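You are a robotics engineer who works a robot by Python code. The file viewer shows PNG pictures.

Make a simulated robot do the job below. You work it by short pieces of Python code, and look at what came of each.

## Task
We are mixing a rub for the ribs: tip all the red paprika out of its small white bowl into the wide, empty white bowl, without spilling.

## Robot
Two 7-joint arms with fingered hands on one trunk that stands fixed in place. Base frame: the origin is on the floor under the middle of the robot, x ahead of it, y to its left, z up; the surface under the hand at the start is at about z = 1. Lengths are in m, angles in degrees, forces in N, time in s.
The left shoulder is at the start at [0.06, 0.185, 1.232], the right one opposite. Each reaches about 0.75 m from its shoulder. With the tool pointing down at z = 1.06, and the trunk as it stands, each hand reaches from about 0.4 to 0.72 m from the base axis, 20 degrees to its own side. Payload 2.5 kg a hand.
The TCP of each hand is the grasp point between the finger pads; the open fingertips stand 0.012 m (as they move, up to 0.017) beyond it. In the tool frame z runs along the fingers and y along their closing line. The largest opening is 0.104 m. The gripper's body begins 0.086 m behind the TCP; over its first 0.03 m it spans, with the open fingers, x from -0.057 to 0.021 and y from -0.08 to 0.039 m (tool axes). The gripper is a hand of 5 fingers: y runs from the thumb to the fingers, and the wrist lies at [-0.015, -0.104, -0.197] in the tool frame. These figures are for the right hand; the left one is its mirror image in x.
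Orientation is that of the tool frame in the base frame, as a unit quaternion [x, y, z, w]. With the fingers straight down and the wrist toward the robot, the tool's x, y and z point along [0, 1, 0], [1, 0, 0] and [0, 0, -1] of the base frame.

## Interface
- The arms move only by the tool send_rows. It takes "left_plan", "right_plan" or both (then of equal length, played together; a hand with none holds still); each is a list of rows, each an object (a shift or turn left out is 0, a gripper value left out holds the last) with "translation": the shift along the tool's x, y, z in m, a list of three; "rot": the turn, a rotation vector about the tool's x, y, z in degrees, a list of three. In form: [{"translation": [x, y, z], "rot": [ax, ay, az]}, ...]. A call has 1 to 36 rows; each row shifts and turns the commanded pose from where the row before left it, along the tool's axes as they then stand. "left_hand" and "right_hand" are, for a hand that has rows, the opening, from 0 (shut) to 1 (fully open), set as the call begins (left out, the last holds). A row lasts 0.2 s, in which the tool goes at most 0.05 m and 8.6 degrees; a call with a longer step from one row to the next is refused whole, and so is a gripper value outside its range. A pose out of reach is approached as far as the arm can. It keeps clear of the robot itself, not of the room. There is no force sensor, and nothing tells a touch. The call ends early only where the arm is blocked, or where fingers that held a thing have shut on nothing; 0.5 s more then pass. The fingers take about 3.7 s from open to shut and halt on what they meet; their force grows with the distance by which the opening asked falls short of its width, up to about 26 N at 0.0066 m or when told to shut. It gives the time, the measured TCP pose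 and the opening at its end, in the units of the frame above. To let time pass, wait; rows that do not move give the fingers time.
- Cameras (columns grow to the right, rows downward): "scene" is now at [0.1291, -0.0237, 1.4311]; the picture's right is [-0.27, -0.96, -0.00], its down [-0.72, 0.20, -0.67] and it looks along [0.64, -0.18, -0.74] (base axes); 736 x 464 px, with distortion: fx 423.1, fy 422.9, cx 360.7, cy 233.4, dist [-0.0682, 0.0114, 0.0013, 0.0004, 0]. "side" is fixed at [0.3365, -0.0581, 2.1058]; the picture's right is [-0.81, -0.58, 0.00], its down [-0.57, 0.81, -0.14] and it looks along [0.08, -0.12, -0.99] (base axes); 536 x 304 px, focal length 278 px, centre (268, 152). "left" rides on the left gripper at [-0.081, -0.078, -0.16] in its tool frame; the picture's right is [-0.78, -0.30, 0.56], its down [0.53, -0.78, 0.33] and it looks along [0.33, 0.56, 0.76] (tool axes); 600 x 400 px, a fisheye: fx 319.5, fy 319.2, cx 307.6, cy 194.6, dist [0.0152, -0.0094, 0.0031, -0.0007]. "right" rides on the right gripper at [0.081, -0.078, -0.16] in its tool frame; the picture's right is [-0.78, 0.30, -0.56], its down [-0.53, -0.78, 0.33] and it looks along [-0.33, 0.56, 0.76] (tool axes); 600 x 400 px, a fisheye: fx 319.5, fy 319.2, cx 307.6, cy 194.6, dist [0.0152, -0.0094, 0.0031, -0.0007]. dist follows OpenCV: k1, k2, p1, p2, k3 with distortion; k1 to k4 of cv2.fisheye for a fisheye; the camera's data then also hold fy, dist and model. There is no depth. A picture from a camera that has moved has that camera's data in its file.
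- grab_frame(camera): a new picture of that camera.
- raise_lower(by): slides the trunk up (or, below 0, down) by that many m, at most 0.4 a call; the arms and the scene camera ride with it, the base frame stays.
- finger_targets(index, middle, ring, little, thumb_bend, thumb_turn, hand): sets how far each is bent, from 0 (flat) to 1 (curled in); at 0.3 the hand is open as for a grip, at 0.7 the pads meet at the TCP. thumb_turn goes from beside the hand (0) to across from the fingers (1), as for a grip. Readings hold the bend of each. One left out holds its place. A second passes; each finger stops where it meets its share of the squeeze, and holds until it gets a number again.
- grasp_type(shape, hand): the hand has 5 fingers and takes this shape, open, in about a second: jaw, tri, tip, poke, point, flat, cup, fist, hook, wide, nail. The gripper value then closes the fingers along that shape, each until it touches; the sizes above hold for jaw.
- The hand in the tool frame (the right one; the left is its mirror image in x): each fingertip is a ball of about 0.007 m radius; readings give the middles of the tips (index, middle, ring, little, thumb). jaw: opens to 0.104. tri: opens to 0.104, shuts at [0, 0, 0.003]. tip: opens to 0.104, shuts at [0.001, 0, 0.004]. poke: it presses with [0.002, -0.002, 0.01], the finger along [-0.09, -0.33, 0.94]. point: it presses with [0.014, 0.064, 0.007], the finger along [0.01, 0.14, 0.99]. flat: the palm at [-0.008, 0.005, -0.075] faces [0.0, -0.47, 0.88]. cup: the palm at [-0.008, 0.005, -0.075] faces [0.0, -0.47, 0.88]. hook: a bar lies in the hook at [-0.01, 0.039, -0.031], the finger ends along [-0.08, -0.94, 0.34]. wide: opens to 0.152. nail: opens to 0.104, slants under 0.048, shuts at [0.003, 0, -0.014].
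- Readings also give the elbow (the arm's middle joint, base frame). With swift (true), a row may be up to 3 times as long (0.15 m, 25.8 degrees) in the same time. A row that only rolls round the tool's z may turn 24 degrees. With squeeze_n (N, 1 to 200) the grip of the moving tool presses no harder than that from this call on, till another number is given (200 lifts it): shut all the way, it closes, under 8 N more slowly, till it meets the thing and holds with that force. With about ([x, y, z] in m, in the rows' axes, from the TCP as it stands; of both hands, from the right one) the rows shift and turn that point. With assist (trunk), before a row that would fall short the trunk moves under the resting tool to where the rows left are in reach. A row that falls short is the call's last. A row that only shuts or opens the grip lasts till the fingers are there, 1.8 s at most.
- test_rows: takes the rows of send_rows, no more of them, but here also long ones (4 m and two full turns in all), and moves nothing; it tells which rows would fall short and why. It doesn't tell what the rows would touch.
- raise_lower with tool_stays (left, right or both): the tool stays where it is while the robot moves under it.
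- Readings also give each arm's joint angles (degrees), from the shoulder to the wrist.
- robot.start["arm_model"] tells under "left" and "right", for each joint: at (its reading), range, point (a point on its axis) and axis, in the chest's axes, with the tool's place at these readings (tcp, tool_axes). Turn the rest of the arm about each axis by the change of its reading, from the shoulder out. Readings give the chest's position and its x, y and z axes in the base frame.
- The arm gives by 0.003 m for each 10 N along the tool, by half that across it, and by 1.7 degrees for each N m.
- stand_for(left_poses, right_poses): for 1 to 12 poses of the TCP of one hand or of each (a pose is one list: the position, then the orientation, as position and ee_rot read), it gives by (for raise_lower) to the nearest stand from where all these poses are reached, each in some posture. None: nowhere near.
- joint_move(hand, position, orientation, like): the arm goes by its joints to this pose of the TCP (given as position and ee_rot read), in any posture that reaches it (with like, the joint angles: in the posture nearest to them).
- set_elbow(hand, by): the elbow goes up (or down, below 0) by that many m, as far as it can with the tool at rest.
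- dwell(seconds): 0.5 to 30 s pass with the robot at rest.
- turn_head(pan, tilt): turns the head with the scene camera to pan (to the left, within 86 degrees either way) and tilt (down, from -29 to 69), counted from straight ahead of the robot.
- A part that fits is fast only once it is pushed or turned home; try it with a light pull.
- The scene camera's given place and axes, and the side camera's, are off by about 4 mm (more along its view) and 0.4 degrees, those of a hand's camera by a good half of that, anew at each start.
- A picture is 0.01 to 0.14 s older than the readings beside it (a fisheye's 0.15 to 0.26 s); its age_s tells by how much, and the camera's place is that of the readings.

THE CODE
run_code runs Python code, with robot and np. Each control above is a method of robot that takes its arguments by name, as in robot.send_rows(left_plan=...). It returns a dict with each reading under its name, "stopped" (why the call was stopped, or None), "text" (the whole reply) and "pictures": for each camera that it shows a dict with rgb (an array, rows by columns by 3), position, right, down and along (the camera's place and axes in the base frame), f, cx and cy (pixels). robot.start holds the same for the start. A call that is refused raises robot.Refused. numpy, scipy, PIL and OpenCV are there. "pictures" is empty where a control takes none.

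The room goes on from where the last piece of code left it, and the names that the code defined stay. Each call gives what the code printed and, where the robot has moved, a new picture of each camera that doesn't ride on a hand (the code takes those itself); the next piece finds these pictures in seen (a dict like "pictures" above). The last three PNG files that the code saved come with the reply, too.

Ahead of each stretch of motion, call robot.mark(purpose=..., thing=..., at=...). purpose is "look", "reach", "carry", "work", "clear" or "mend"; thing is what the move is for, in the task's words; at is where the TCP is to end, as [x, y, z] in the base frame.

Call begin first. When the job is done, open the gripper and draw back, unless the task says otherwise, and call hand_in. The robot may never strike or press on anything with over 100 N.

Request:
begin()

```text
The code runs in /workdir/runs/start0.
t: 0.0
left_position: [0.3216, -0.0393, 1.3931]
left_ee_rot: [0.706, 0.708, -0.002, 0.0]
left_grip_width: 0.1039
left_shape: jaw
left_bend: [0.3, 0.3, 0.3, 0.3, 0.3, 0.97]
left_fingertips: [[-0.0064, 0.0585, 0.0035], [0.011, 0.0587, 0.0045], [0.0277, 0.0604, 0.0001], [0.0433, 0.0572, -0.0192], [0.0001, -0.0584, 0.0022]]
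left_joint angles: [150.6, 7.7, -81.0, 74.7, 110.2, -107.0, 72.1]
left_elbow: [0.189, 0.2021, 1.4686]
right_position: [0.256, -0.2862, 1.3437]
right_ee_rot: [0.707, 0.707, 0.001, 0.0]
right_grip_width: 0.1038
right_shape: jaw
right_bend: [0.3, 0.3, 0.3, 0.3, 0.3, 0.97]
right_fingertips: [[0.0059, 0.0576, 0.0034], [-0.0106, 0.0582, 0.0037], [-0.0281, 0.059, 0.0005], [-0.043, 0.0571, -0.0187], [-0.0007, -0.059, 0.0018]]
right_joint angles: [38.3, 132.0, 13.7, 108.0, 134.2, -88.9, 22.4]
right_elbow: [-0.0372, -0.3818, 1.3892]
trunk travel left (down, up): [-0.787, 0.063]
chest position: [0.0028, -0.002, 1.2316]
chest axes: [[1.0, 0.0004, -0.0016], [-0.0004, 1.0, 0.0016], [0.0016, -0.0016, 1.0]]
head pan, tilt: [-15.6, 48.0]
at 0 s; pictures: scene, side
```

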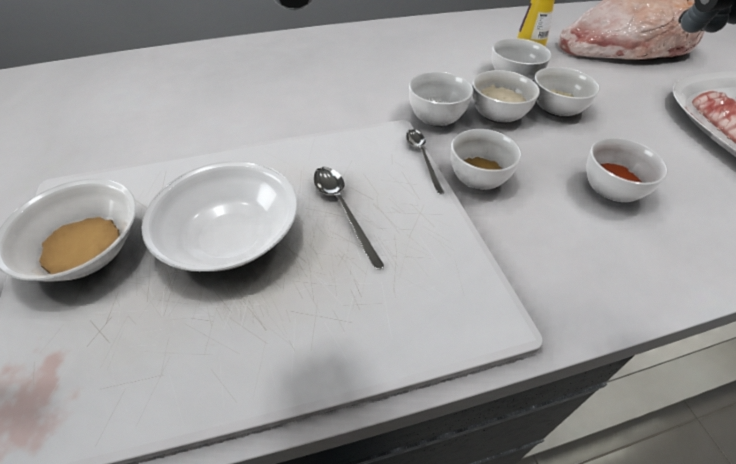

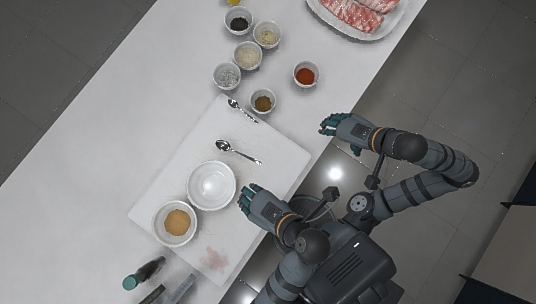

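```python
import pprint, cv2
from PIL import Image
s=robot.start
for k,v in s.items():
    if k=='pictures':
        for c,p in v.items():
            print(c,{a:b for a,b in p.items() if a!='rgb'})
    elif k!='text':
        print(k); pprint.pprint(v,width=200)
def up(rgb,box,sc,name):
    x0,y0,x1,y1=box
    im=cv2.resize(np.ascontiguousarray(rgb[y0:y1,x0:x1]),None,fx=sc,fy=sc,interpolation=cv2.INTER_CUBIC)
    Image.fromarray(im).save(name)
P=s['pictures']
up(P['scene']['rgb'],(0,0,736,464),2,'a.png')
up(P['side']['rgb'],(130,0,400,270),4,'b.png')
```

```text
stopped
None
t
0.0
left_position
[0.3216, -0.0393, 1.3931]
left_ee_rot
[0.706, 0.708, -0.002, 0.0]
left_grip_width
0.1039
left_shape
'jaw'
left_bend
[0.3, 0.3, 0.3, 0.3, 0.3, 0.97]
left_fingertips
[[-0.0064, 0.0585, 0.0035], [0.011, 0.0587, 0.0045], [0.0277, 0.0604, 0.0001], [0.0433, 0.0572, -0.0192], [0.0001, -0.0584, 0.0022]]
left_joint angles
[150.6, 7.7, -81.0, 74.7, 110.2, -107.0, 72.1]
left_elbow
[0.189, 0.2021, 1.4686]
right_position
[0.256, -0.2862, 1.3437]
right_ee_rot
[0.707, 0.707, 0.001, 0.0]
right_grip_width
0.1038
right_shape
'jaw'
right_bend
[0.3, 0.3, 0.3, 0.3, 0.3, 0.97]
right_fingertips
[[0.0059, 0.0576, 0.0034], [-0.0106, 0.0582, 0.0037], [-0.0281, 0.059, 0.0005], [-0.043, 0.0571, -0.0187], [-0.0007, -0.059, 0.0018]]
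right_joint angles
[38.3, 132.0, 13.7, 108.0, 134.2, -88.9, 22.4]
right_elbow
[-0.0372, -0.3818, 1.3892]
trunk travel left (down, up)
[-0.787, 0.063]
chest position
[0.0028, -0.002, 1.2316]
chest axes
[[1.0, 0.0004, -0.0016], [-0.0004, 1.0, 0.0016], [0.0016, -0.0016, 1.0]]
head pan, tilt
[-15.6, 48.0]
scene {'position': array([ 0.1291, -0.0237,  1.4311]), 'right': array([-0.2694, -0.963 , -0.0011]), 'down': array([-0.7168,  0.2013, -0.6676]), 'along': array([ 0.6431, -0.179 , -0.7446]), 'f': 423.1, 'cx': 360.7, 'cy': 233.4, 'fy': 422.9, 'dist': array([-0.0682,  0.0114,  0.0013,  0.0004,  0.    ]), 'model': 'radial', 'age_s': 0.03}
right {'position': array([ 0.177 , -0.2055,  1.5054]), 'right': array([ 0.2961, -0.7763,  0.5564]), 'down': array([-0.777 , -0.5346, -0.3324]), 'along': array([ 0.5555, -0.3339, -0.7615]), 'f': 319.5, 'cx': 307.6, 'cy': 194.6, 'fy': 319.2, 'dist': array([ 0.0152, -0.0094,  0.0031, -0.0007]), 'model': 'fisheye', 'age_s': 0.191}
left {'position': array([ 0.2449, -0.1232,  1.5527]), 'right': array([-0.2958, -0.777 , -0.5556]), 'down': array([-0.778 ,  0.5334, -0.3319]), 'along': array([ 0.5543,  0.3341, -0.7624]), 'f': 319.5, 'cx': 307.6, 'cy': 194.6, 'fy': 319.2, 'dist': array([ 0.0152, -0.0094,  0.0031, -0.0007]), 'model': 'fisheye', 'age_s': 0.192}
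side {'position': array([ 0.3365, -0.0581,  2.1058]), 'right': array([-0.8141, -0.5807,  0.    ]), 'down': array([-0.5747,  0.8057, -0.1434]), 'along': array([ 0.0833, -0.1167, -0.9897]), 'f': 278.1, 'cx': 268.0, 'cy': 152.0, 'age_s': 0.1}
arm_model
{'left': {'at': [150.57, 7.66, -80.99, 74.71, 110.21, -107.0, 72.14],
          'axis': [[0.0, -1.0, 0.0016],
                   [-0.8717, 0.0008, 0.49],
                   [-0.4856, -0.1347, -0.8637],
                   [0.8712, -0.1559, -0.4655],
                   [-0.0587, 0.9084, -0.414],
                   [-0.7583, -0.3103, -0.5733],
                   [-0.6037, 0.0025, 0.7972]],
          'point': [[0.058, 0.1268, -0.0001],
                    [0.058, 0.187, -0.0002],
                    [0.0973, 0.1979, 0.0697],
                    [0.1877, 0.2038, 0.2368],
                    [0.2022, 0.1374, 0.2862],
                    [0.2124, -0.0201, 0.358],
                    [0.2456, -0.0202, 0.3142]],
          'range': [[-66.0, 170.0], [-23.0, 147.0], [-147.0, 147.0], [2.0, 144.0], [-164.0, 164.0], [-115.0, 115.0], [-172.0, 172.0]],
          'slides': [False, False, False, False, False, False, False],
          'tcp': [0.3173, -0.0358, 0.1611],
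          'tool_axes': [[-0.0015, 1.0, -0.0043], [1.0, 0.0015, 0.0024], [0.0024, -0.0043, -1.0]]},
 'right': {'at': [38.3, 132.01, 13.72, 107.96, 134.16, -88.89, 22.37],
           'axis': [[0.0, -1.0, 0.0016],
                    [-0.7837, -0.001, -0.6211],
                    [-0.4157, -0.7422, 0.5257],
                    [-0.6342, 0.6508, 0.4173],
                    [0.7483, 0.381, 0.543],
                    [0.3024, -0.9245, 0.2319],
                    [0.6048, -0.002, -0.7964]],
           'point': [[0.058, -0.1228, 0.0003],
                     [0.058, -0.183, 0.0004],
                     [0.0243, -0.2431, 0.0429],
                     [-0.0412, -0.3802, 0.1571],
                     [0.016, -0.3622, 0.216],
                     [0.1457, -0.2962, 0.3102],
                     [0.179, -0.2963, 0.2664]],
           'range': [[-66.0, 170.0], [-23.0, 147.0], [-147.0, 147.0], [2.0, 144.0], [-164.0, 164.0], [-115.0, 115.0], [-172.0, 172.0]],
           'slides': [False, False, False, False, False, False, False],
           'tcp': [0.2509, -0.2816, 0.1133],
           'tool_axes': [[0.0008, 1.0, -0.0019], [1.0, -0.0008, 0.0037], [0.0037, -0.0019, -1.0]]}}
at 0 s; pictures: a.png, b.png
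```

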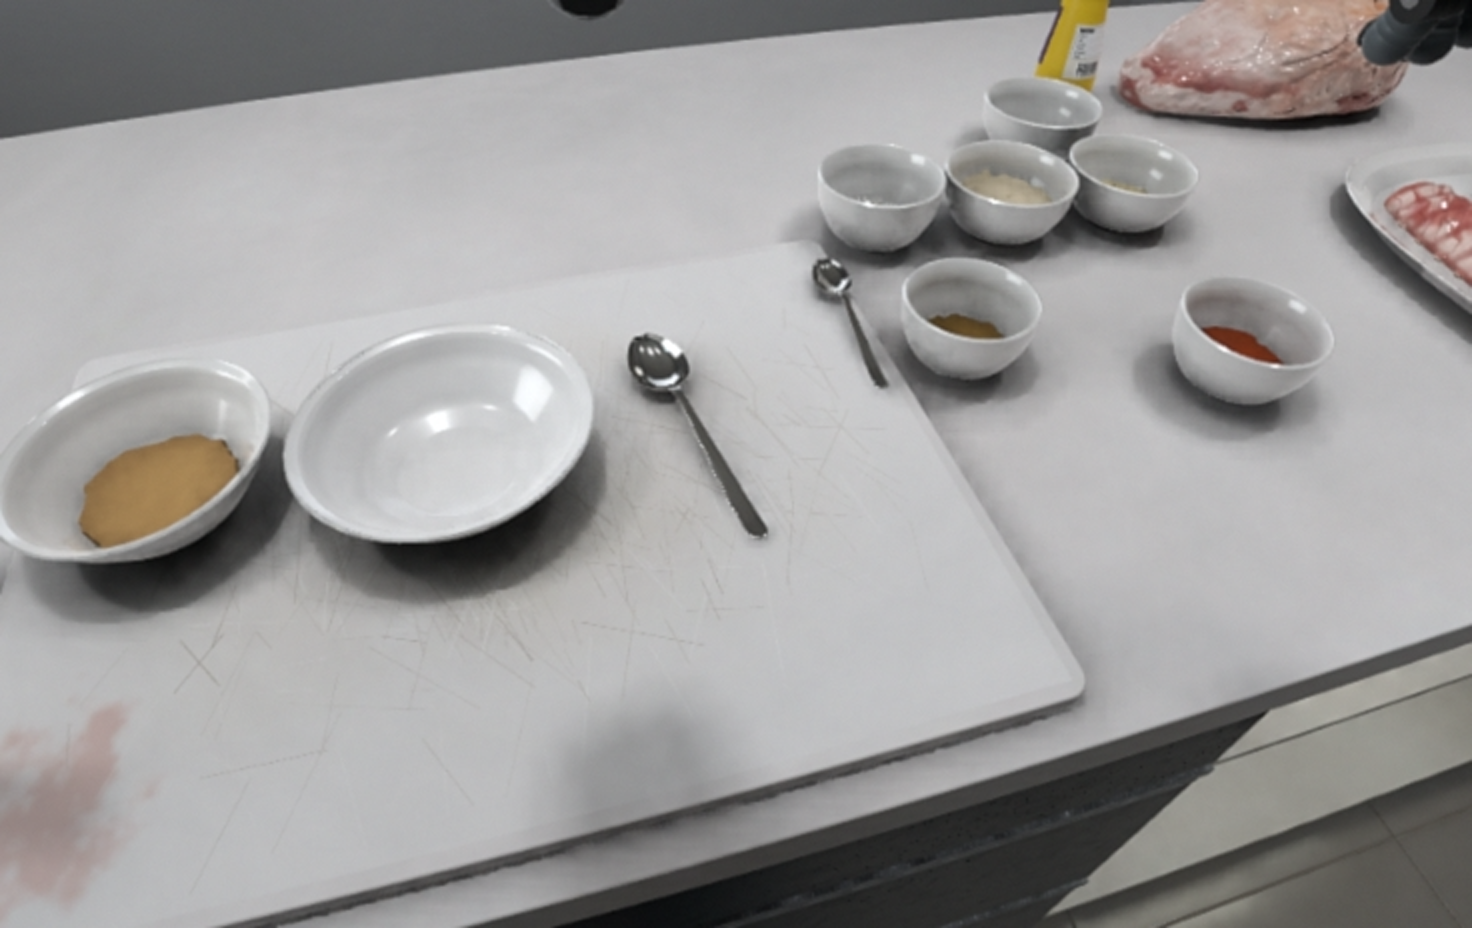

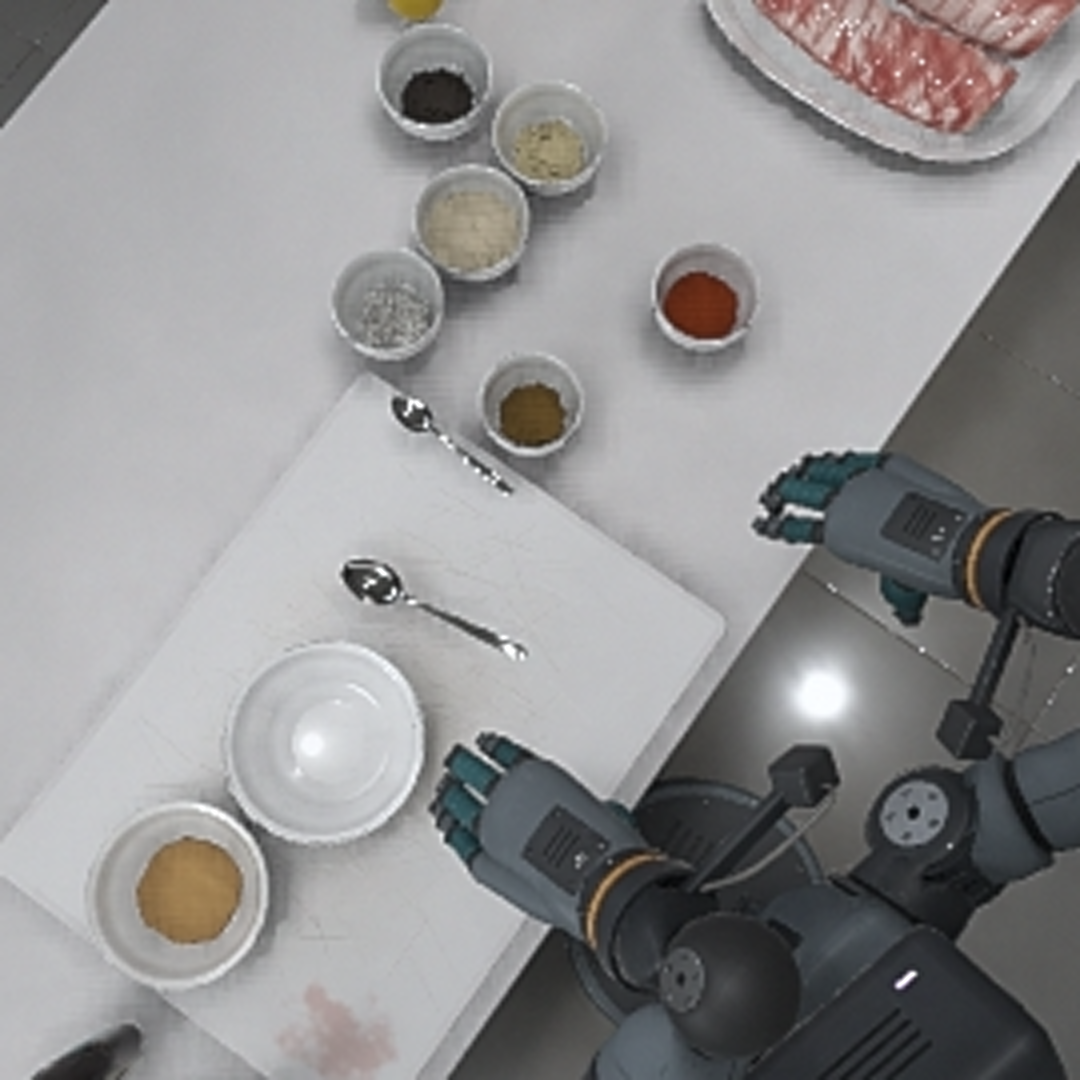

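```python
up(P['right']['rgb'],(0,0,600,400),2,'a.png')
up(P['left']['rgb'],(0,0,600,400),2,'b.png')
up(P['scene']['rgb'],(570,120,690,220),10,'c.png')
```

```text
at 0 s; pictures: a.png, b.png, c.png
```

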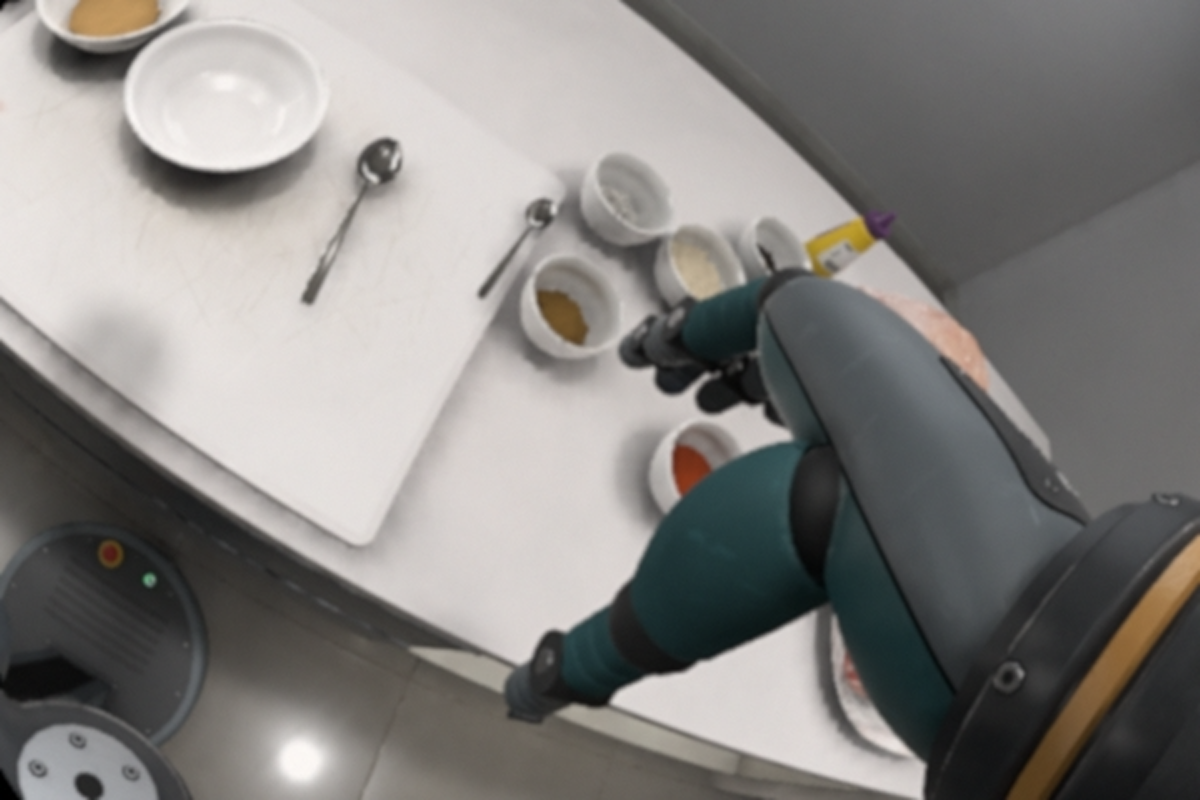

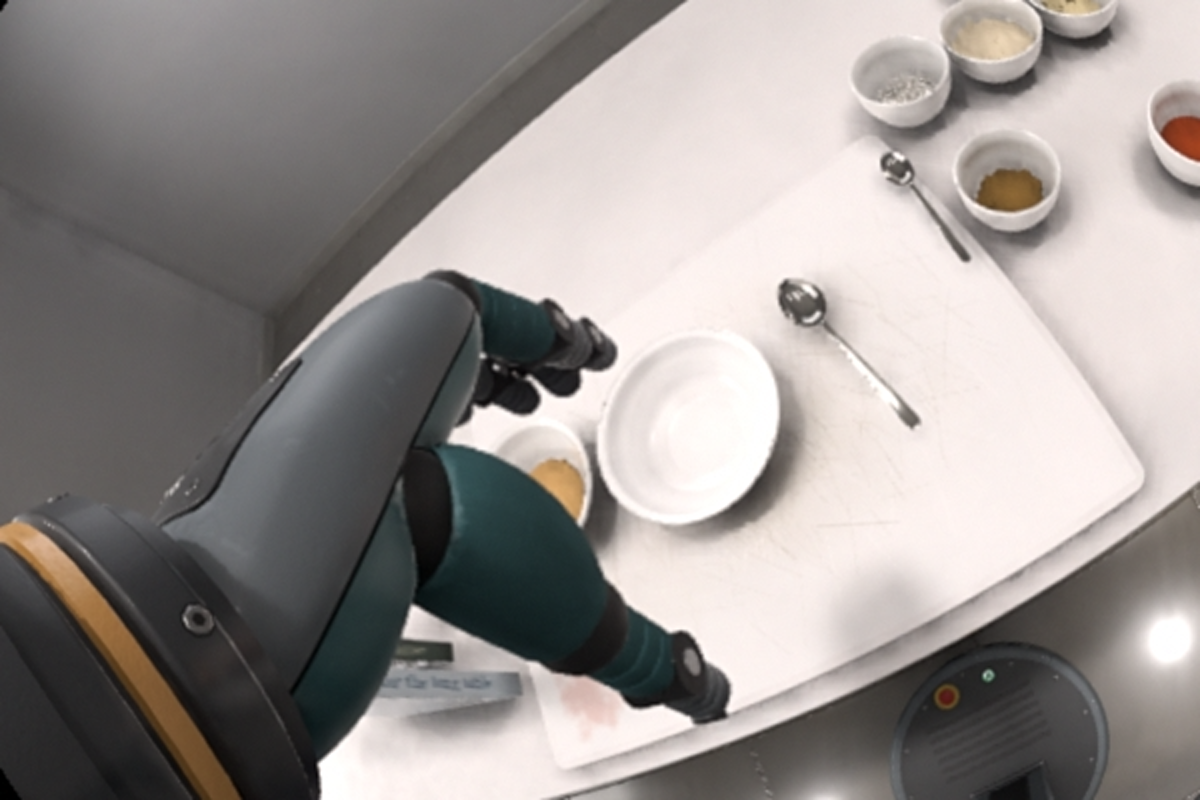

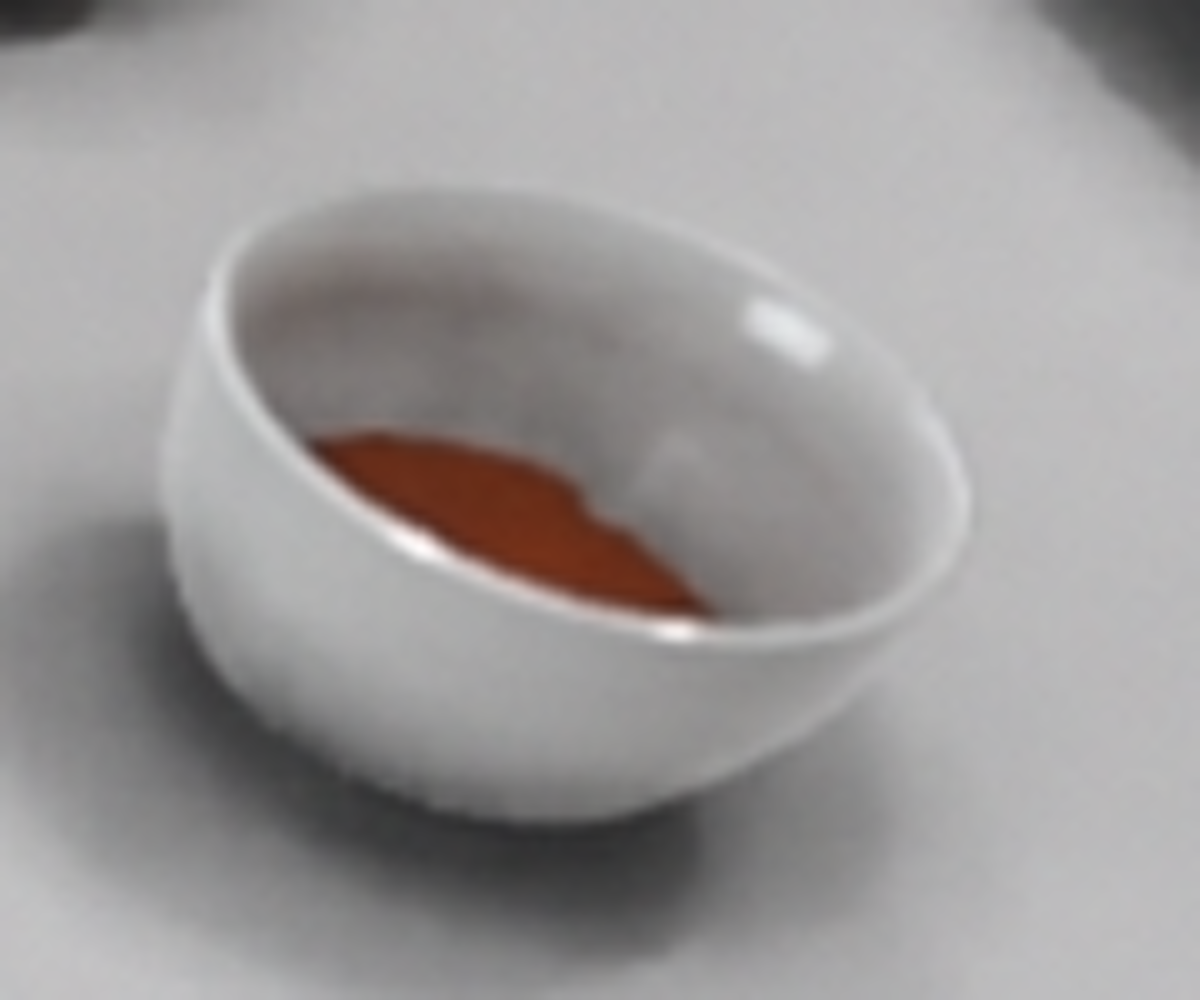

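```python
from scipy.spatial.transform import Rotation as R
from scipy.optimize import least_squares
def camR(c): 
    M=np.stack([c['right'],c['down'],c['along']],1); u,_,vt=np.linalg.svd(M); return u@vt
def proj(c,X):
    X=np.atleast_2d(X).astype(float); p=(X-c['position'])@camR(c)
    fx=c['f']; fy=c.get('fy',fx); m=c.get('model')
    if m=='fisheye':
        r=np.hypot(p[:,0],p[:,1]); th=np.arctan2(r,p[:,2]); k=c['dist']
        td=th*(1+k[0]*th**2+k[1]*th**4+k[2]*th**6+k[3]*th**8)
        x=p[:,0]/np.maximum(r,1e-9)*td; y=p[:,1]/np.maximum(r,1e-9)*td
    else:
        x=p[:,0]/p[:,2]; y=p[:,1]/p[:,2]
        if m=='radial':
            k1,k2,p1,p2,k3=c['dist']; r2=x*x+y*y; g=1+k1*r2+k2*r2**2+k3*r2**3
            x,y=x*g+2*p1*x*y+p2*(r2+2*x*x), y*g+p1*(r2+2*y*y)+2*p2*x*y
    return np.stack([fx*x+c['cx'],fy*y+c['cy']],1)
def ray(c,uv):
    uv=np.atleast_2d(uv).astype(float); K=np.array([[c['f'],0,c['cx']],[0,c.get('fy',c['f']),c['cy']],[0,0,1]])
    m=c.get('model')
    if m=='fisheye': n=cv2.fisheye.undistortPoints(uv[:,None],K,np.array(c['dist']))[:,0]
    elif m=='radial': n=cv2.undistortPoints(uv[:,None],K,np.array(c['dist']))[:,0]
    else: n=(uv-[c['cx'],c['cy']])/c['f']
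    d=np.c_[n,np.ones(len(n))]@camR(c).T
    return d/np.linalg.norm(d,axis=1)[:,None]
def onz(c,uv,z):
    d=ray(c,uv); t=(z-c['position'][2])/d[:,2]; return c['position']+d*t[:,None]
def tri(obs):
    A=np.zeros((3,3));b=np.zeros(3)
    for c,uv in obs:
        d=ray(c,uv)[0]; M=np.eye(3)-np.outer(d,d); A+=M; b+=M@c['position']
    X=np.linalg.solve(A,b)
    return X,[np.round(proj(c,X)[0]-uv,1) for c,uv in obs]
up(P['side']['rgb'],(280,50,330,100),20,'a.png')
up(P['scene']['rgb'],(130,150,310,300),6,'b.png')
up(P['side']['rgb'],(180,155,245,220),15,'c.png')
```

```text
at 0 s; pictures: a.png, b.png, c.png
```

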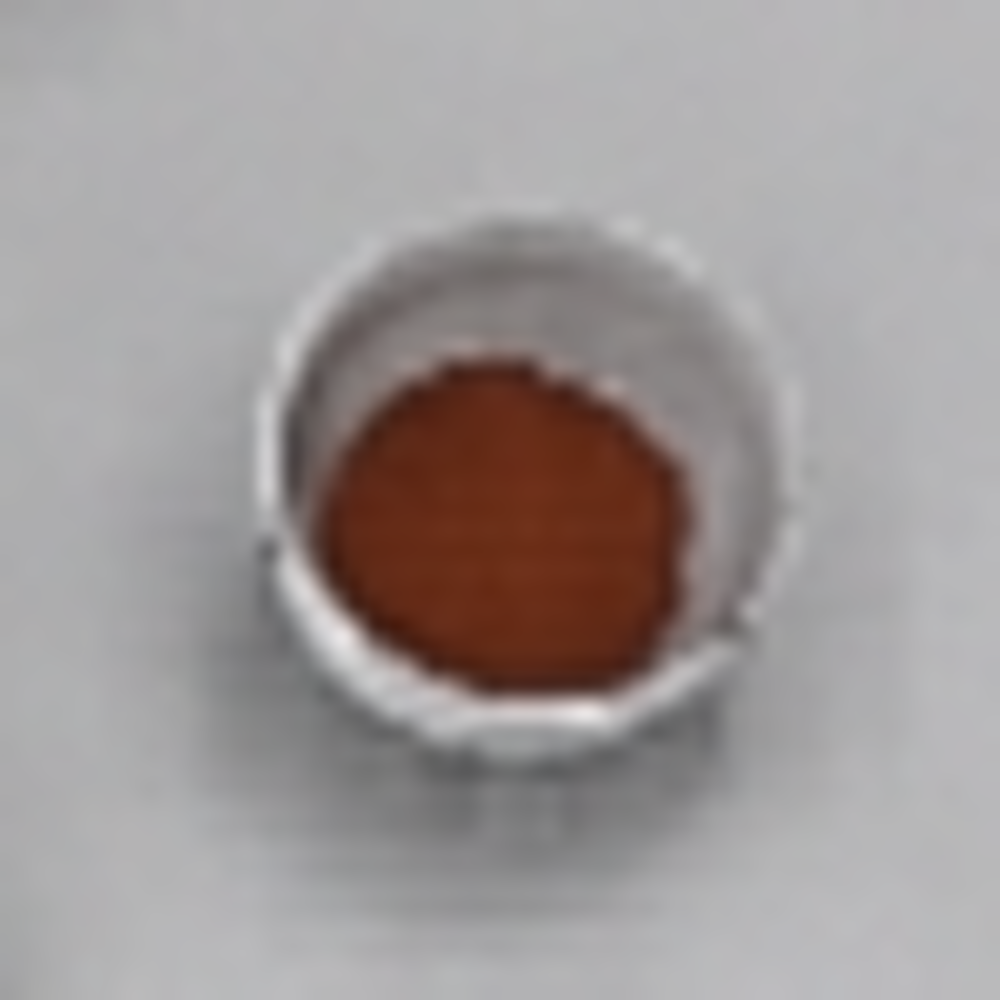

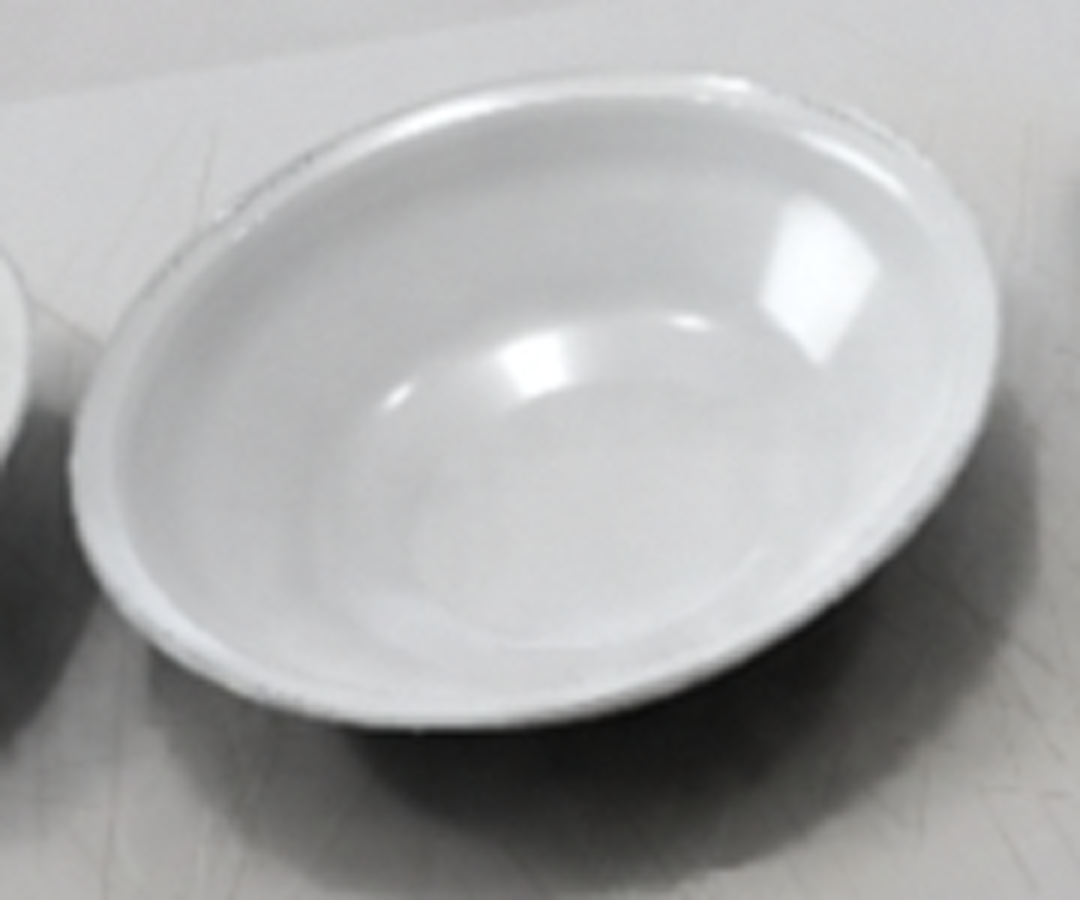

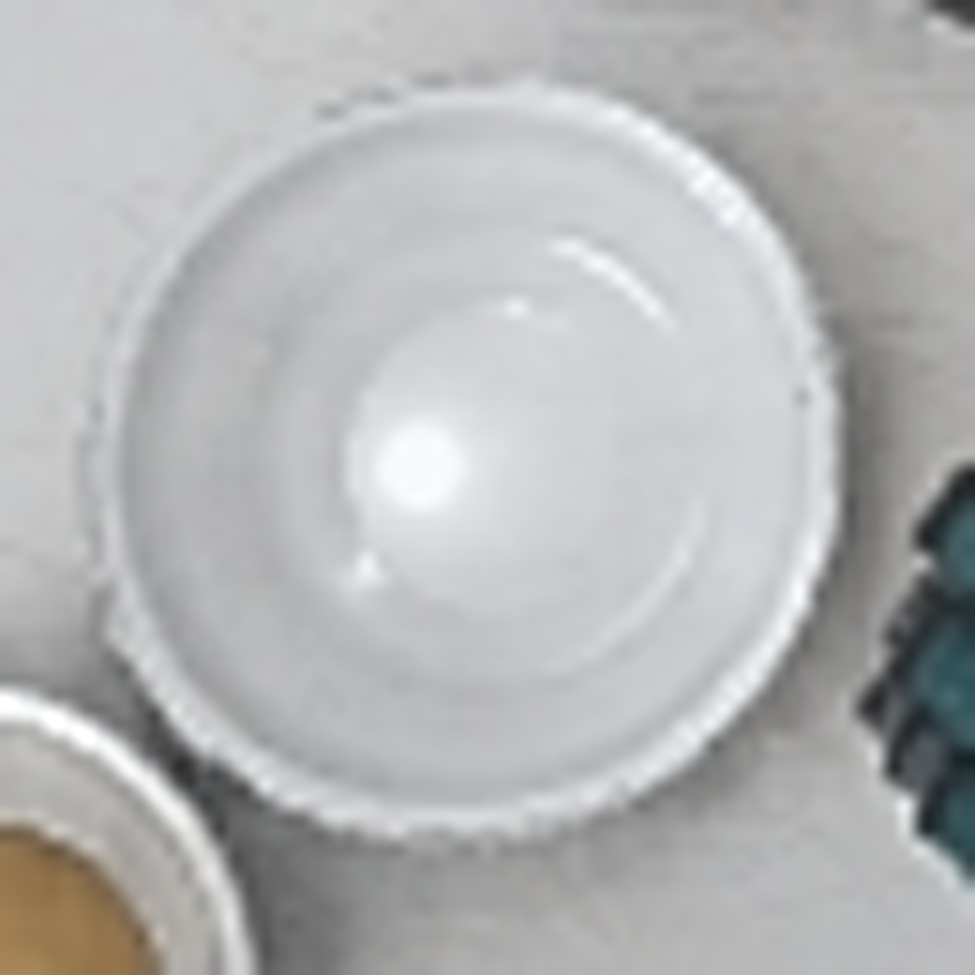

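```python
def px(pts,x0,y0,sc): return (np.array(pts,float)+0.5)/sc-0.5+[x0,y0]
def circ(c,r,n=720):
    a=np.linspace(0,2*np.pi,n,endpoint=False); return np.array(c)+np.c_[r*np.cos(a),r*np.sin(a),0*a]
def fitc(obs,x0):
    def res(p):
        o=[]
        for c,uv in obs:
            X=onz(c,uv,p[2]); v=X[:,:2]-p[:2]; n=np.linalg.norm(v,axis=1)
            q=proj(c,circ(p[:3],p[3],3000)); dd=np.linalg.norm(uv[:,None]-q[None],axis=2).min(1)
            o+=list(dd*np.sign(n-p[3]))
        return np.array(o)
    f=least_squares(res,x0,diff_step=1e-4,x_scale=0.01); return f.x,np.round(f.fun,1)
pap_sc=px([(203,320),(222,250),(290,203),(420,182),(560,195),(700,238),(830,310),(920,395),(972,500),(940,570),(860,625),(740,648),(600,628),(450,575),(330,497),(240,402)],570,120,10)
pap_sd=px([(255,460),(285,350),(380,250),(530,203),(660,232),(770,340),(808,450),(790,560),(730,655),(600,725),(480,725),(340,655),(280,570)],280,50,20)
pap,r=fitc([(P['scene'],pap_sc),(P['side'],pap_sd)],[0.47,-0.5,1.05,0.05]);print(pap,r)
w_sc=px([(70,470),(105,345),(215,218),(380,122),(560,76),(720,74),(860,116),(960,200),(1000,320),(970,450),(860,580),(700,680),(520,728),(350,724),(190,665),(100,580)],130,150,6)
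w_sd=px([(88,470),(130,290),(330,115),(500,83),(650,122),(770,220),(840,400),(825,570),(740,715),(600,815),(450,840),(290,800),(160,700)],180,155,15)
wide,r=fitc([(P['scene'],w_sc),(P['side'],w_sd)],[0.52,0.03,1.05,0.09]);print(wide,r)
# table/board features
for nm,obs in dict(
 spoonend=[(P['scene'],px([(759,533)],0,0,2)[0]),(P['side'],px([(524,655)],130,0,4)[0]),(P['right'],px([(307,301)],0,0,2)[0]),(P['left'],px([(914,424)],0,0,2)[0])],
 spoon2=[(P['scene'],px([(882,385)],0,0,2)[0]),(P['side'],px([(510,490)],130,0,4)[0]),(P['right'],px([(481,295)],0,0,2)[0]),(P['left'],px([(967,260)],0,0,2)[0])],
 corner=[(P['scene'],px([(1080,685)],0,0,2)[0]),(P['side'],px([(724,624)],130,0,4)[0]),(P['right'],px([(365,541)],0,0,2)[0]),(P['left'],px([(1141,478)],0,0,2)[0])],
 cumin=[(P['scene'],px([(971,298)],0,0,2)[0]),(P['side'],px([(531,402)],130,0,4)[0]),(P['right'],px([(576,302)],0,0,2)[0]),(P['left'],px([(1007,172)],0,0,2)[0])]).items():
    print(nm,*tri(obs)); print('   ',tri(obs[:2])[0])
```

```text
[ 0.48728921 -0.52764415  1.05690185  0.05374712] [ 0.1  0.2 -0.1 -0.3 -0.   0.1  0.1 -0.2  0.1 -1.1 -0.5  0.5  0.4  0.3
 -0.3 -0.5 -0.1 -0.1 -0.1  0.5  0.8  0.6  0.7  0.5  0.6  0.4  0.2  0.1
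 -0.1]
[0.52493449 0.04374016 1.06994743 0.09340989] [ 0.1  0.2  0.1  0.1 -0.   0.3  0.2 -0.3 -0.6 -0.1 -0.   0.8  0.7 -0.
 -0.7 -0.2 -0.1  0.2 -0.3 -0.1  0.1  0.3 -0.  -0.  -0.1  0.  -0.3 -0.3
  0.1]
spoonend [ 0.42566875 -0.13222589  1.02113743] [array([ 2. , -0.7]), array([-0.2, -0. ]), array([0.6, 0.9]), array([-1.9,  1.1])]
    [ 0.42564284 -0.13121372  1.02025149]
spoon2 [ 0.53342095 -0.25901323  1.01653397] [array([ 1.5, -0.5]), array([0. , 0.3]), array([0.9, 1.7]), array([-2.7,  0.2])]
    [ 0.53530564 -0.25929269  1.01365208]
corner [ 0.28288301 -0.27268921  1.01281783] [array([3., 0.]), array([-0.2,  0.1]), array([1. , 0.9]), array([-2.4,  0.7])]
    [ 0.28362151 -0.27238082  1.01052034]
cumin [ 0.5606146  -0.33475226  1.0584871 ] [array([1.6, 0.2]), array([0.1, 0.3]), array([1.4, 1.1]), array([-2.7,  0.4])]
    [ 0.56248931 -0.33487577  1.05730318]
at 0 s; pictures: none, as the robot has not moved
```

```python
sil=px([(180,380),(163,450),(165,530),(190,620),(240,700),(330,760),(430,808),(540,826),(640,812),(740,765),(830,700),(900,630)],570,120,10)
def prof(p,t):  # superellipse-like wall: depth t under rim
    return pap[3]-p[0]*t-p[1]*(t/0.05)**p[2]
D=ray(P['scene'],sil); C=P['scene']['position']
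def res(p):
    t=np.linspace(0,0.054,109); o=[]
    for d in D:
        X=C+np.outer((pap[2]-t-C[2])/d[2],d)
        o.append(np.min(np.linalg.norm(X[:,:2]-pap[:2],axis=1)-prof(p,t)))
    return np.array(o)*1000
f=least_squares(res,[0.1,0.015,3]);print(f.x,np.round(f.fun,1)); pp=f.x
for t in np.arange(0,0.058,0.005):
    X=C+D*((pap[2]-t-C[2])/D[:,2])[:,None]
    print(round(t,3),round(prof(pp,t),4), round(np.linalg.norm(X[:,:2]-pap[:2],axis=1).min(),4))
for nm,uv,z in [('sugar',(179,895),1.075),('sugar edge',(270,895),1.075),('garlic',(549,137),1.06),('onion',(471,222),1.06),('salt',(388,303),1.06),('tray',(940,162),1.02),('tray',(800,115),1.02),('tray',(1040,125),1.02),('edge',(880,445),1.0),('edge',(670,765),1.0)]:
    print(nm,onz(P['side'],px([uv],130,0,4),z)[0].round(3))
print(onz(P['scene'],px([(1470,627),(1000,772),(600,890)],0,0,2),1.0))
up(P['side']['rgb'],(300,90,420,210),8,'a.png')
up(P['side']['rgb'],(225,170,345,280),8,'b.png')
```

```text
[0.15319037 0.00915306 5.39291826] [ 0.2  0.4 -0.6 -0.7  0.4 -1.2  0.5  1.1  0.4 -0.5  0.2  0.2]
0.0 0.0537 0.0559
0.005 0.053 0.0536
0.01 0.0522 0.0524
0.015 0.0514 0.0518
0.02 0.0506 0.0511
0.025 0.0497 0.0499
0.03 0.0486 0.0491
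0.035 0.047 0.0466
0.04 0.0449 0.0446
0.045 0.0417 0.0409
0.05 0.0369 0.036
0.055 0.03 0.0292
sugar [0.547 0.229 1.075]
sugar edge [0.48  0.181 1.075]
garlic [ 0.709 -0.572  1.06 ]
onion [ 0.719 -0.452  1.06 ]
salt [ 0.736 -0.336  1.06 ]
tray [ 0.373 -0.807  1.02 ]
tray [ 0.522 -0.766  1.02 ]
tray [ 0.31  -0.903  1.02 ]
edge [ 0.256 -0.522  1.   ]
edge [ 0.246 -0.129  1.   ]
[[ 0.2521179  -0.53268914  1.        ]
 [ 0.25613969 -0.20970523  1.        ]
 [ 0.2558025   0.00195029  1.        ]]
at 0 s; pictures: a.png, b.png
```

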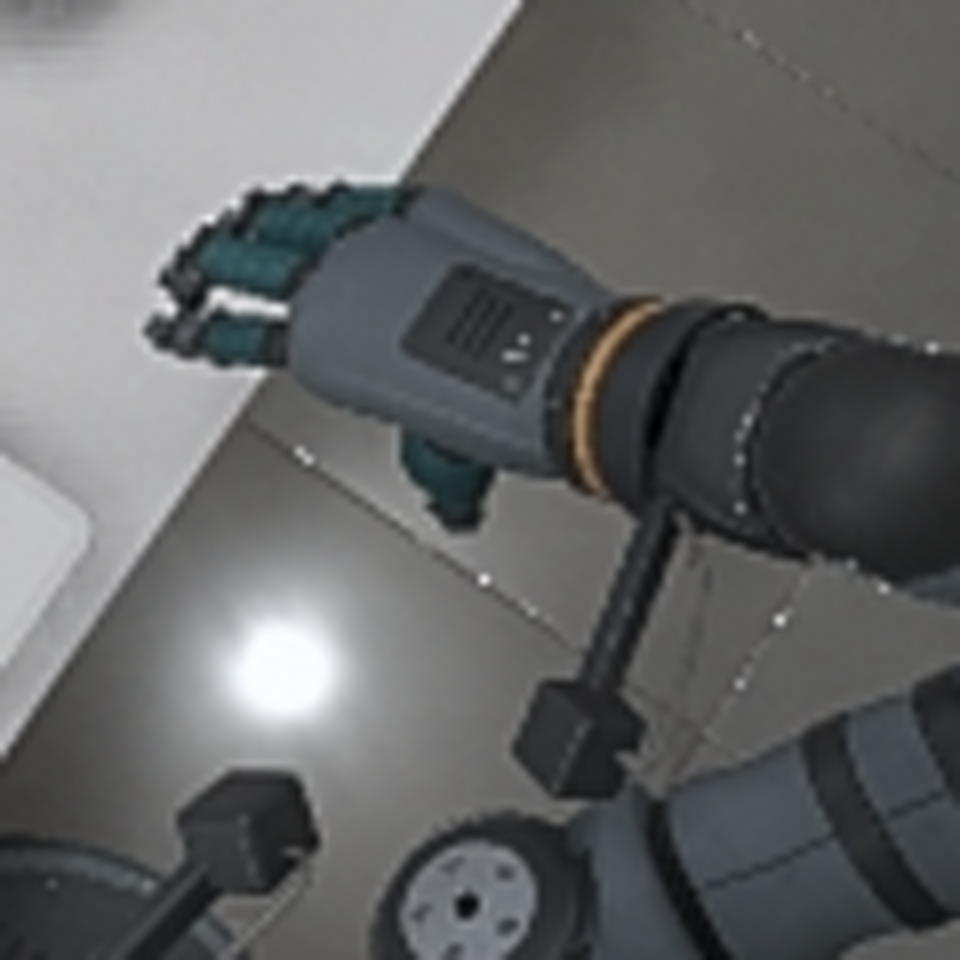

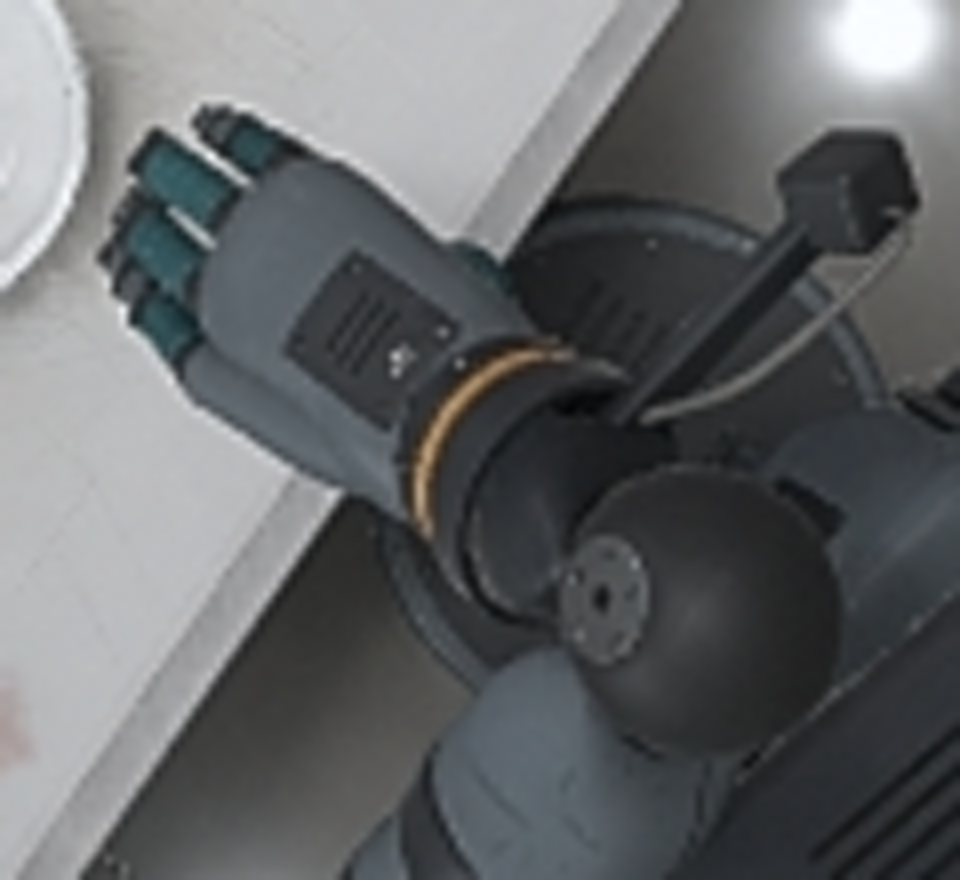

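```python
AM=s['arm_model']; CH=np.array(s['chest position']); CA=np.array(s['chest axes']).T
def fk(q,h='right',ch=None):
    ch=CH if ch is None else ch
    m=AM[h]; Rm=np.eye(3); t=np.zeros(3); pts=[];axs=[]
    for i in range(7):
        a=np.array(m['axis'][i]);a/=np.linalg.norm(a);p=np.array(m['point'][i])
        pts.append(Rm@p+t);axs.append(Rm@a)
        Ri=R.from_rotvec(a*np.radians(q[i]-m['at'][i])).as_matrix()
        t=t+Rm@(p-Ri@p);Rm=Rm@Ri
    return ch+CA@(Rm@np.array(m['tcp'])+t),R.from_matrix(CA@Rm@np.array(m['tool_axes']).T),ch+np.array(pts)@CA.T,np.array(axs)@CA.T
RG=np.array(AM['right']['range'])
def ik(p,Q,q,it=40,ch=None):
    q=np.array(q,float)
    for _ in range(it):
        x,Rq,pts,axs=fk(q,ch=ch); e=np.r_[p-x,0.25*(Q*Rq.inv()).as_rotvec()]
        if np.linalg.norm(e)<1e-5:break
        J=np.r_[np.cross(axs,x-pts).T,0.25*axs.T]
        q=np.clip(q+np.degrees(J.T@np.linalg.solve(J@J.T+1e-4*np.eye(6),e)),RG[:,0]+2,RG[:,1]-2)
    return q,np.linalg.norm(e)
def Rz(d): return R.from_euler('z',d,degrees=True)
def gq(psi,a):
    a=np.radians(a); z=np.array([np.cos(a),0,-np.sin(a)]); y=np.array([0,-1.,0]); x=np.cross(y,z)
    return Rz(psi)*R.from_matrix(np.stack([x,y,z],1))
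def slerp(A,B,t): return R.from_rotvec((B*A.inv()).as_rotvec()*t)*A
def rows_of(poses,p0,Q0):
    rows=[]
    for p,Q in poses:
        rows.append(dict(translation=[float(v) for v in Q0.inv().apply(np.array(p)-p0)],rot=[float(v) for v in (Q0.inv()*Q).as_rotvec(degrees=True)])); p0,Q0=np.array(p),Q
    return rows
p0=np.array(s['right_position']);Q0=R.from_quat(s['right_ee_rot']);q0=s['right_joint angles']
print(fk(q0)[0],fk(q0)[2][3])
def pourpose(a,delta,az,th,lip,depth=0.015):
    # bowl frame: origin rim centre, x = pour direction
    B=Rz(az)*R.from_euler('y',th,degrees=True)
    c=np.array(lip)-B.apply([pap[3],0,0])
    return c+B.apply([0,0,-depth]),B*gq(-delta,a)
CAM=np.array([0.081,-0.078,-0.16])
def show(keys,q):
    p,Q=fk(q)[:2]
    for nm,(p1,Q1) in keys:
        for t in np.linspace(0,1,16)[1:]:
            q,e=ik(p+(p1-p)*t,slerp(Q,Q1,t),q)
        p,Q=p1,Q1; pts=fk(q)[2]
        print(nm,p.round(3),q.round(0),'e%.3f'%e,'elb',pts[3].round(2),'wr',pts[5].round(2),'cam',(p+Q.apply(CAM)).round(3))
    return q
a=35;psi=25;dl=15
G=np.array([pap[0],pap[1],pap[2]-0.015]);QG=gq(psi,a)
lip=[wide[0],wide[1]-0.01,1.085]
keys=[('pre',(G-QG.apply([0,0,0.09]),QG)),('g',(G,QG)),('lift',(G+[0,0,0.09],QG))]+[('p%d'%th,pourpose(a,dl,az,th,[lip[0],lip[1],z])) for th,az,z in [(0,100,1.15),(45,110,1.11),(90,125,1.085),(115,135,1.085),(135,140,1.085)]]
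show(keys,q0)
r=robot.test_rows(right_plan=rows_of([k[1] for k in keys],p0,Q0));print(r)
```

```text
[ 0.2538837  -0.28351458  1.34376097] [-0.03797076 -0.38250452  1.38812761]
pre [ 0.42  -0.559  1.094] [ 71. 110. -87.  94.  92. -13.  71.] e0.000 elb [-0.01 -0.45  1.26] wr [ 0.22 -0.54  1.19] cam [ 0.311 -0.524  1.252]
g [ 0.487 -0.528  1.042] [  83.   96. -103.   89.   41.  -12.  121.] e0.000 elb [ 0.05 -0.46  1.23] wr [ 0.29 -0.5   1.14] cam [ 0.378 -0.493  1.2  ]
lift [ 0.487 -0.528  1.132] [ 84.  99. -85.  92.  70. -29.  90.] e0.000 elb [ 0.04 -0.45  1.24] wr [ 0.29 -0.5   1.23] cam [ 0.378 -0.493  1.29 ]
p0 [ 0.534 -0.019  1.135] [ 87.  49. -86. 104.  68. -32.  91.] e0.000 elb [ 0.25 -0.38  1.22] wr [ 0.42 -0.18  1.24] cam [ 0.449 -0.097  1.293]
p45 [ 0.542 -0.012  1.137] [105.  32. -95.  98.  65. -59.  70.] e0.000 elb [ 0.29 -0.31  1.29] wr [ 0.41 -0.09  1.31] cam [0.427 0.019 1.293]
p90 [0.534 0.021 1.139] [ 114.   12. -107.  101.   47.  -74.   60.] e0.000 elb [ 0.31 -0.22  1.34] wr [0.36 0.02 1.28] cam [0.363 0.095 1.2  ]
p115 [0.518 0.04  1.14 ] [ 117.    3. -117.  109.   32.  -81.   59.] e0.000 elb [ 0.31 -0.18  1.35] wr [0.31 0.04 1.22] cam [0.33  0.091 1.129]
p135 [0.504 0.051 1.134] [ 116.   -7. -128.  111.   19.  -93.   59.] e0.000 elb [ 0.31 -0.13  1.34] wr [0.28 0.05 1.16] cam [0.322 0.077 1.065]
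{'stopped': None, 'text': 'every row is in reach\nright fingertips at the last pose, as now bent (base frame): [[0.532, 0.102, 1.138], [0.535, 0.099, 1.155], [0.532, 0.097, 1.172], [0.515, 0.1, 1.189], [0.475, 0.001, 1.123]]', 'every row is in reach': '', 'right fingertips at the last pose, as now bent (base frame)': [[0.532, 0.102, 1.138], [0.535, 0.099, 1.155], [0.532, 0.097, 1.172], [0.515, 0.1, 1.189], [0.475, 0.001, 1.123]], 'pictures': {}}
at 0 s; pictures: scene, side
```

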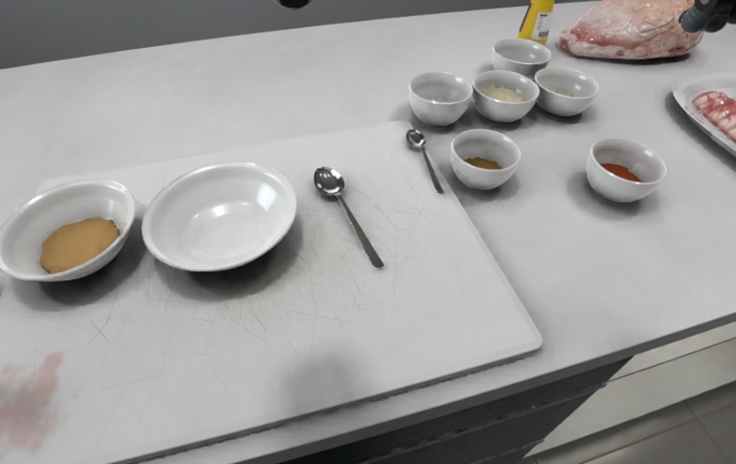

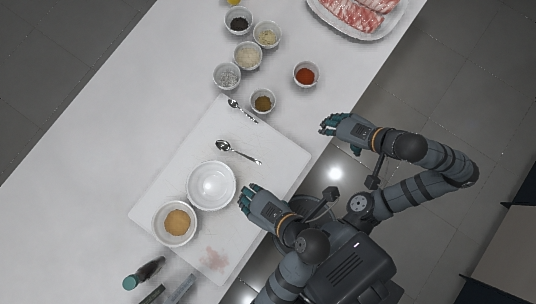

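```python
c=P['right']
def tool_on_x(c,uv,p,Q,x):
    o=Q.inv().apply(c['position']-p); d=Q.inv().apply(ray(c,uv)); return o+d*((x-o[0])/d[:,0])[:,None]
im=cv2.resize(c['rgb'][120:380,230:480].copy(),None,fx=4,fy=4,interpolation=cv2.INTER_CUBIC)
im=(255*(im/255.)**0.6).astype(np.uint8)
def dr(im,c,X,x0,y0,sc,col,rad=1):
    for u in (proj(c,X)-[x0,y0]+0.5)*sc-0.5:
        if np.all(np.abs(u)<1e4): cv2.circle(im,(int(round(u[0])),int(round(u[1]))),rad,col,-1)
for y in np.arange(-0.08,0.081,0.02):
    dr(im,c,p0+Q0.apply([[0,y,z] for z in np.arange(-0.12,0.02,0.001)]),230,120,4,(255,255,0))
for z in np.arange(-0.12,0.021,0.02):
    dr(im,c,p0+Q0.apply([[0,y,z] for y in np.arange(-0.08,0.08,0.001)]),230,120,4,(255,0,0) if abs(z)<1e-6 else (255,128,0))
dr(im,c,p0+Q0.apply(s['right_fingertips']),230,120,4,(0,255,0),4)
Image.fromarray(im).save('a.png')
```

```text
at 0 s; pictures: a.png
```

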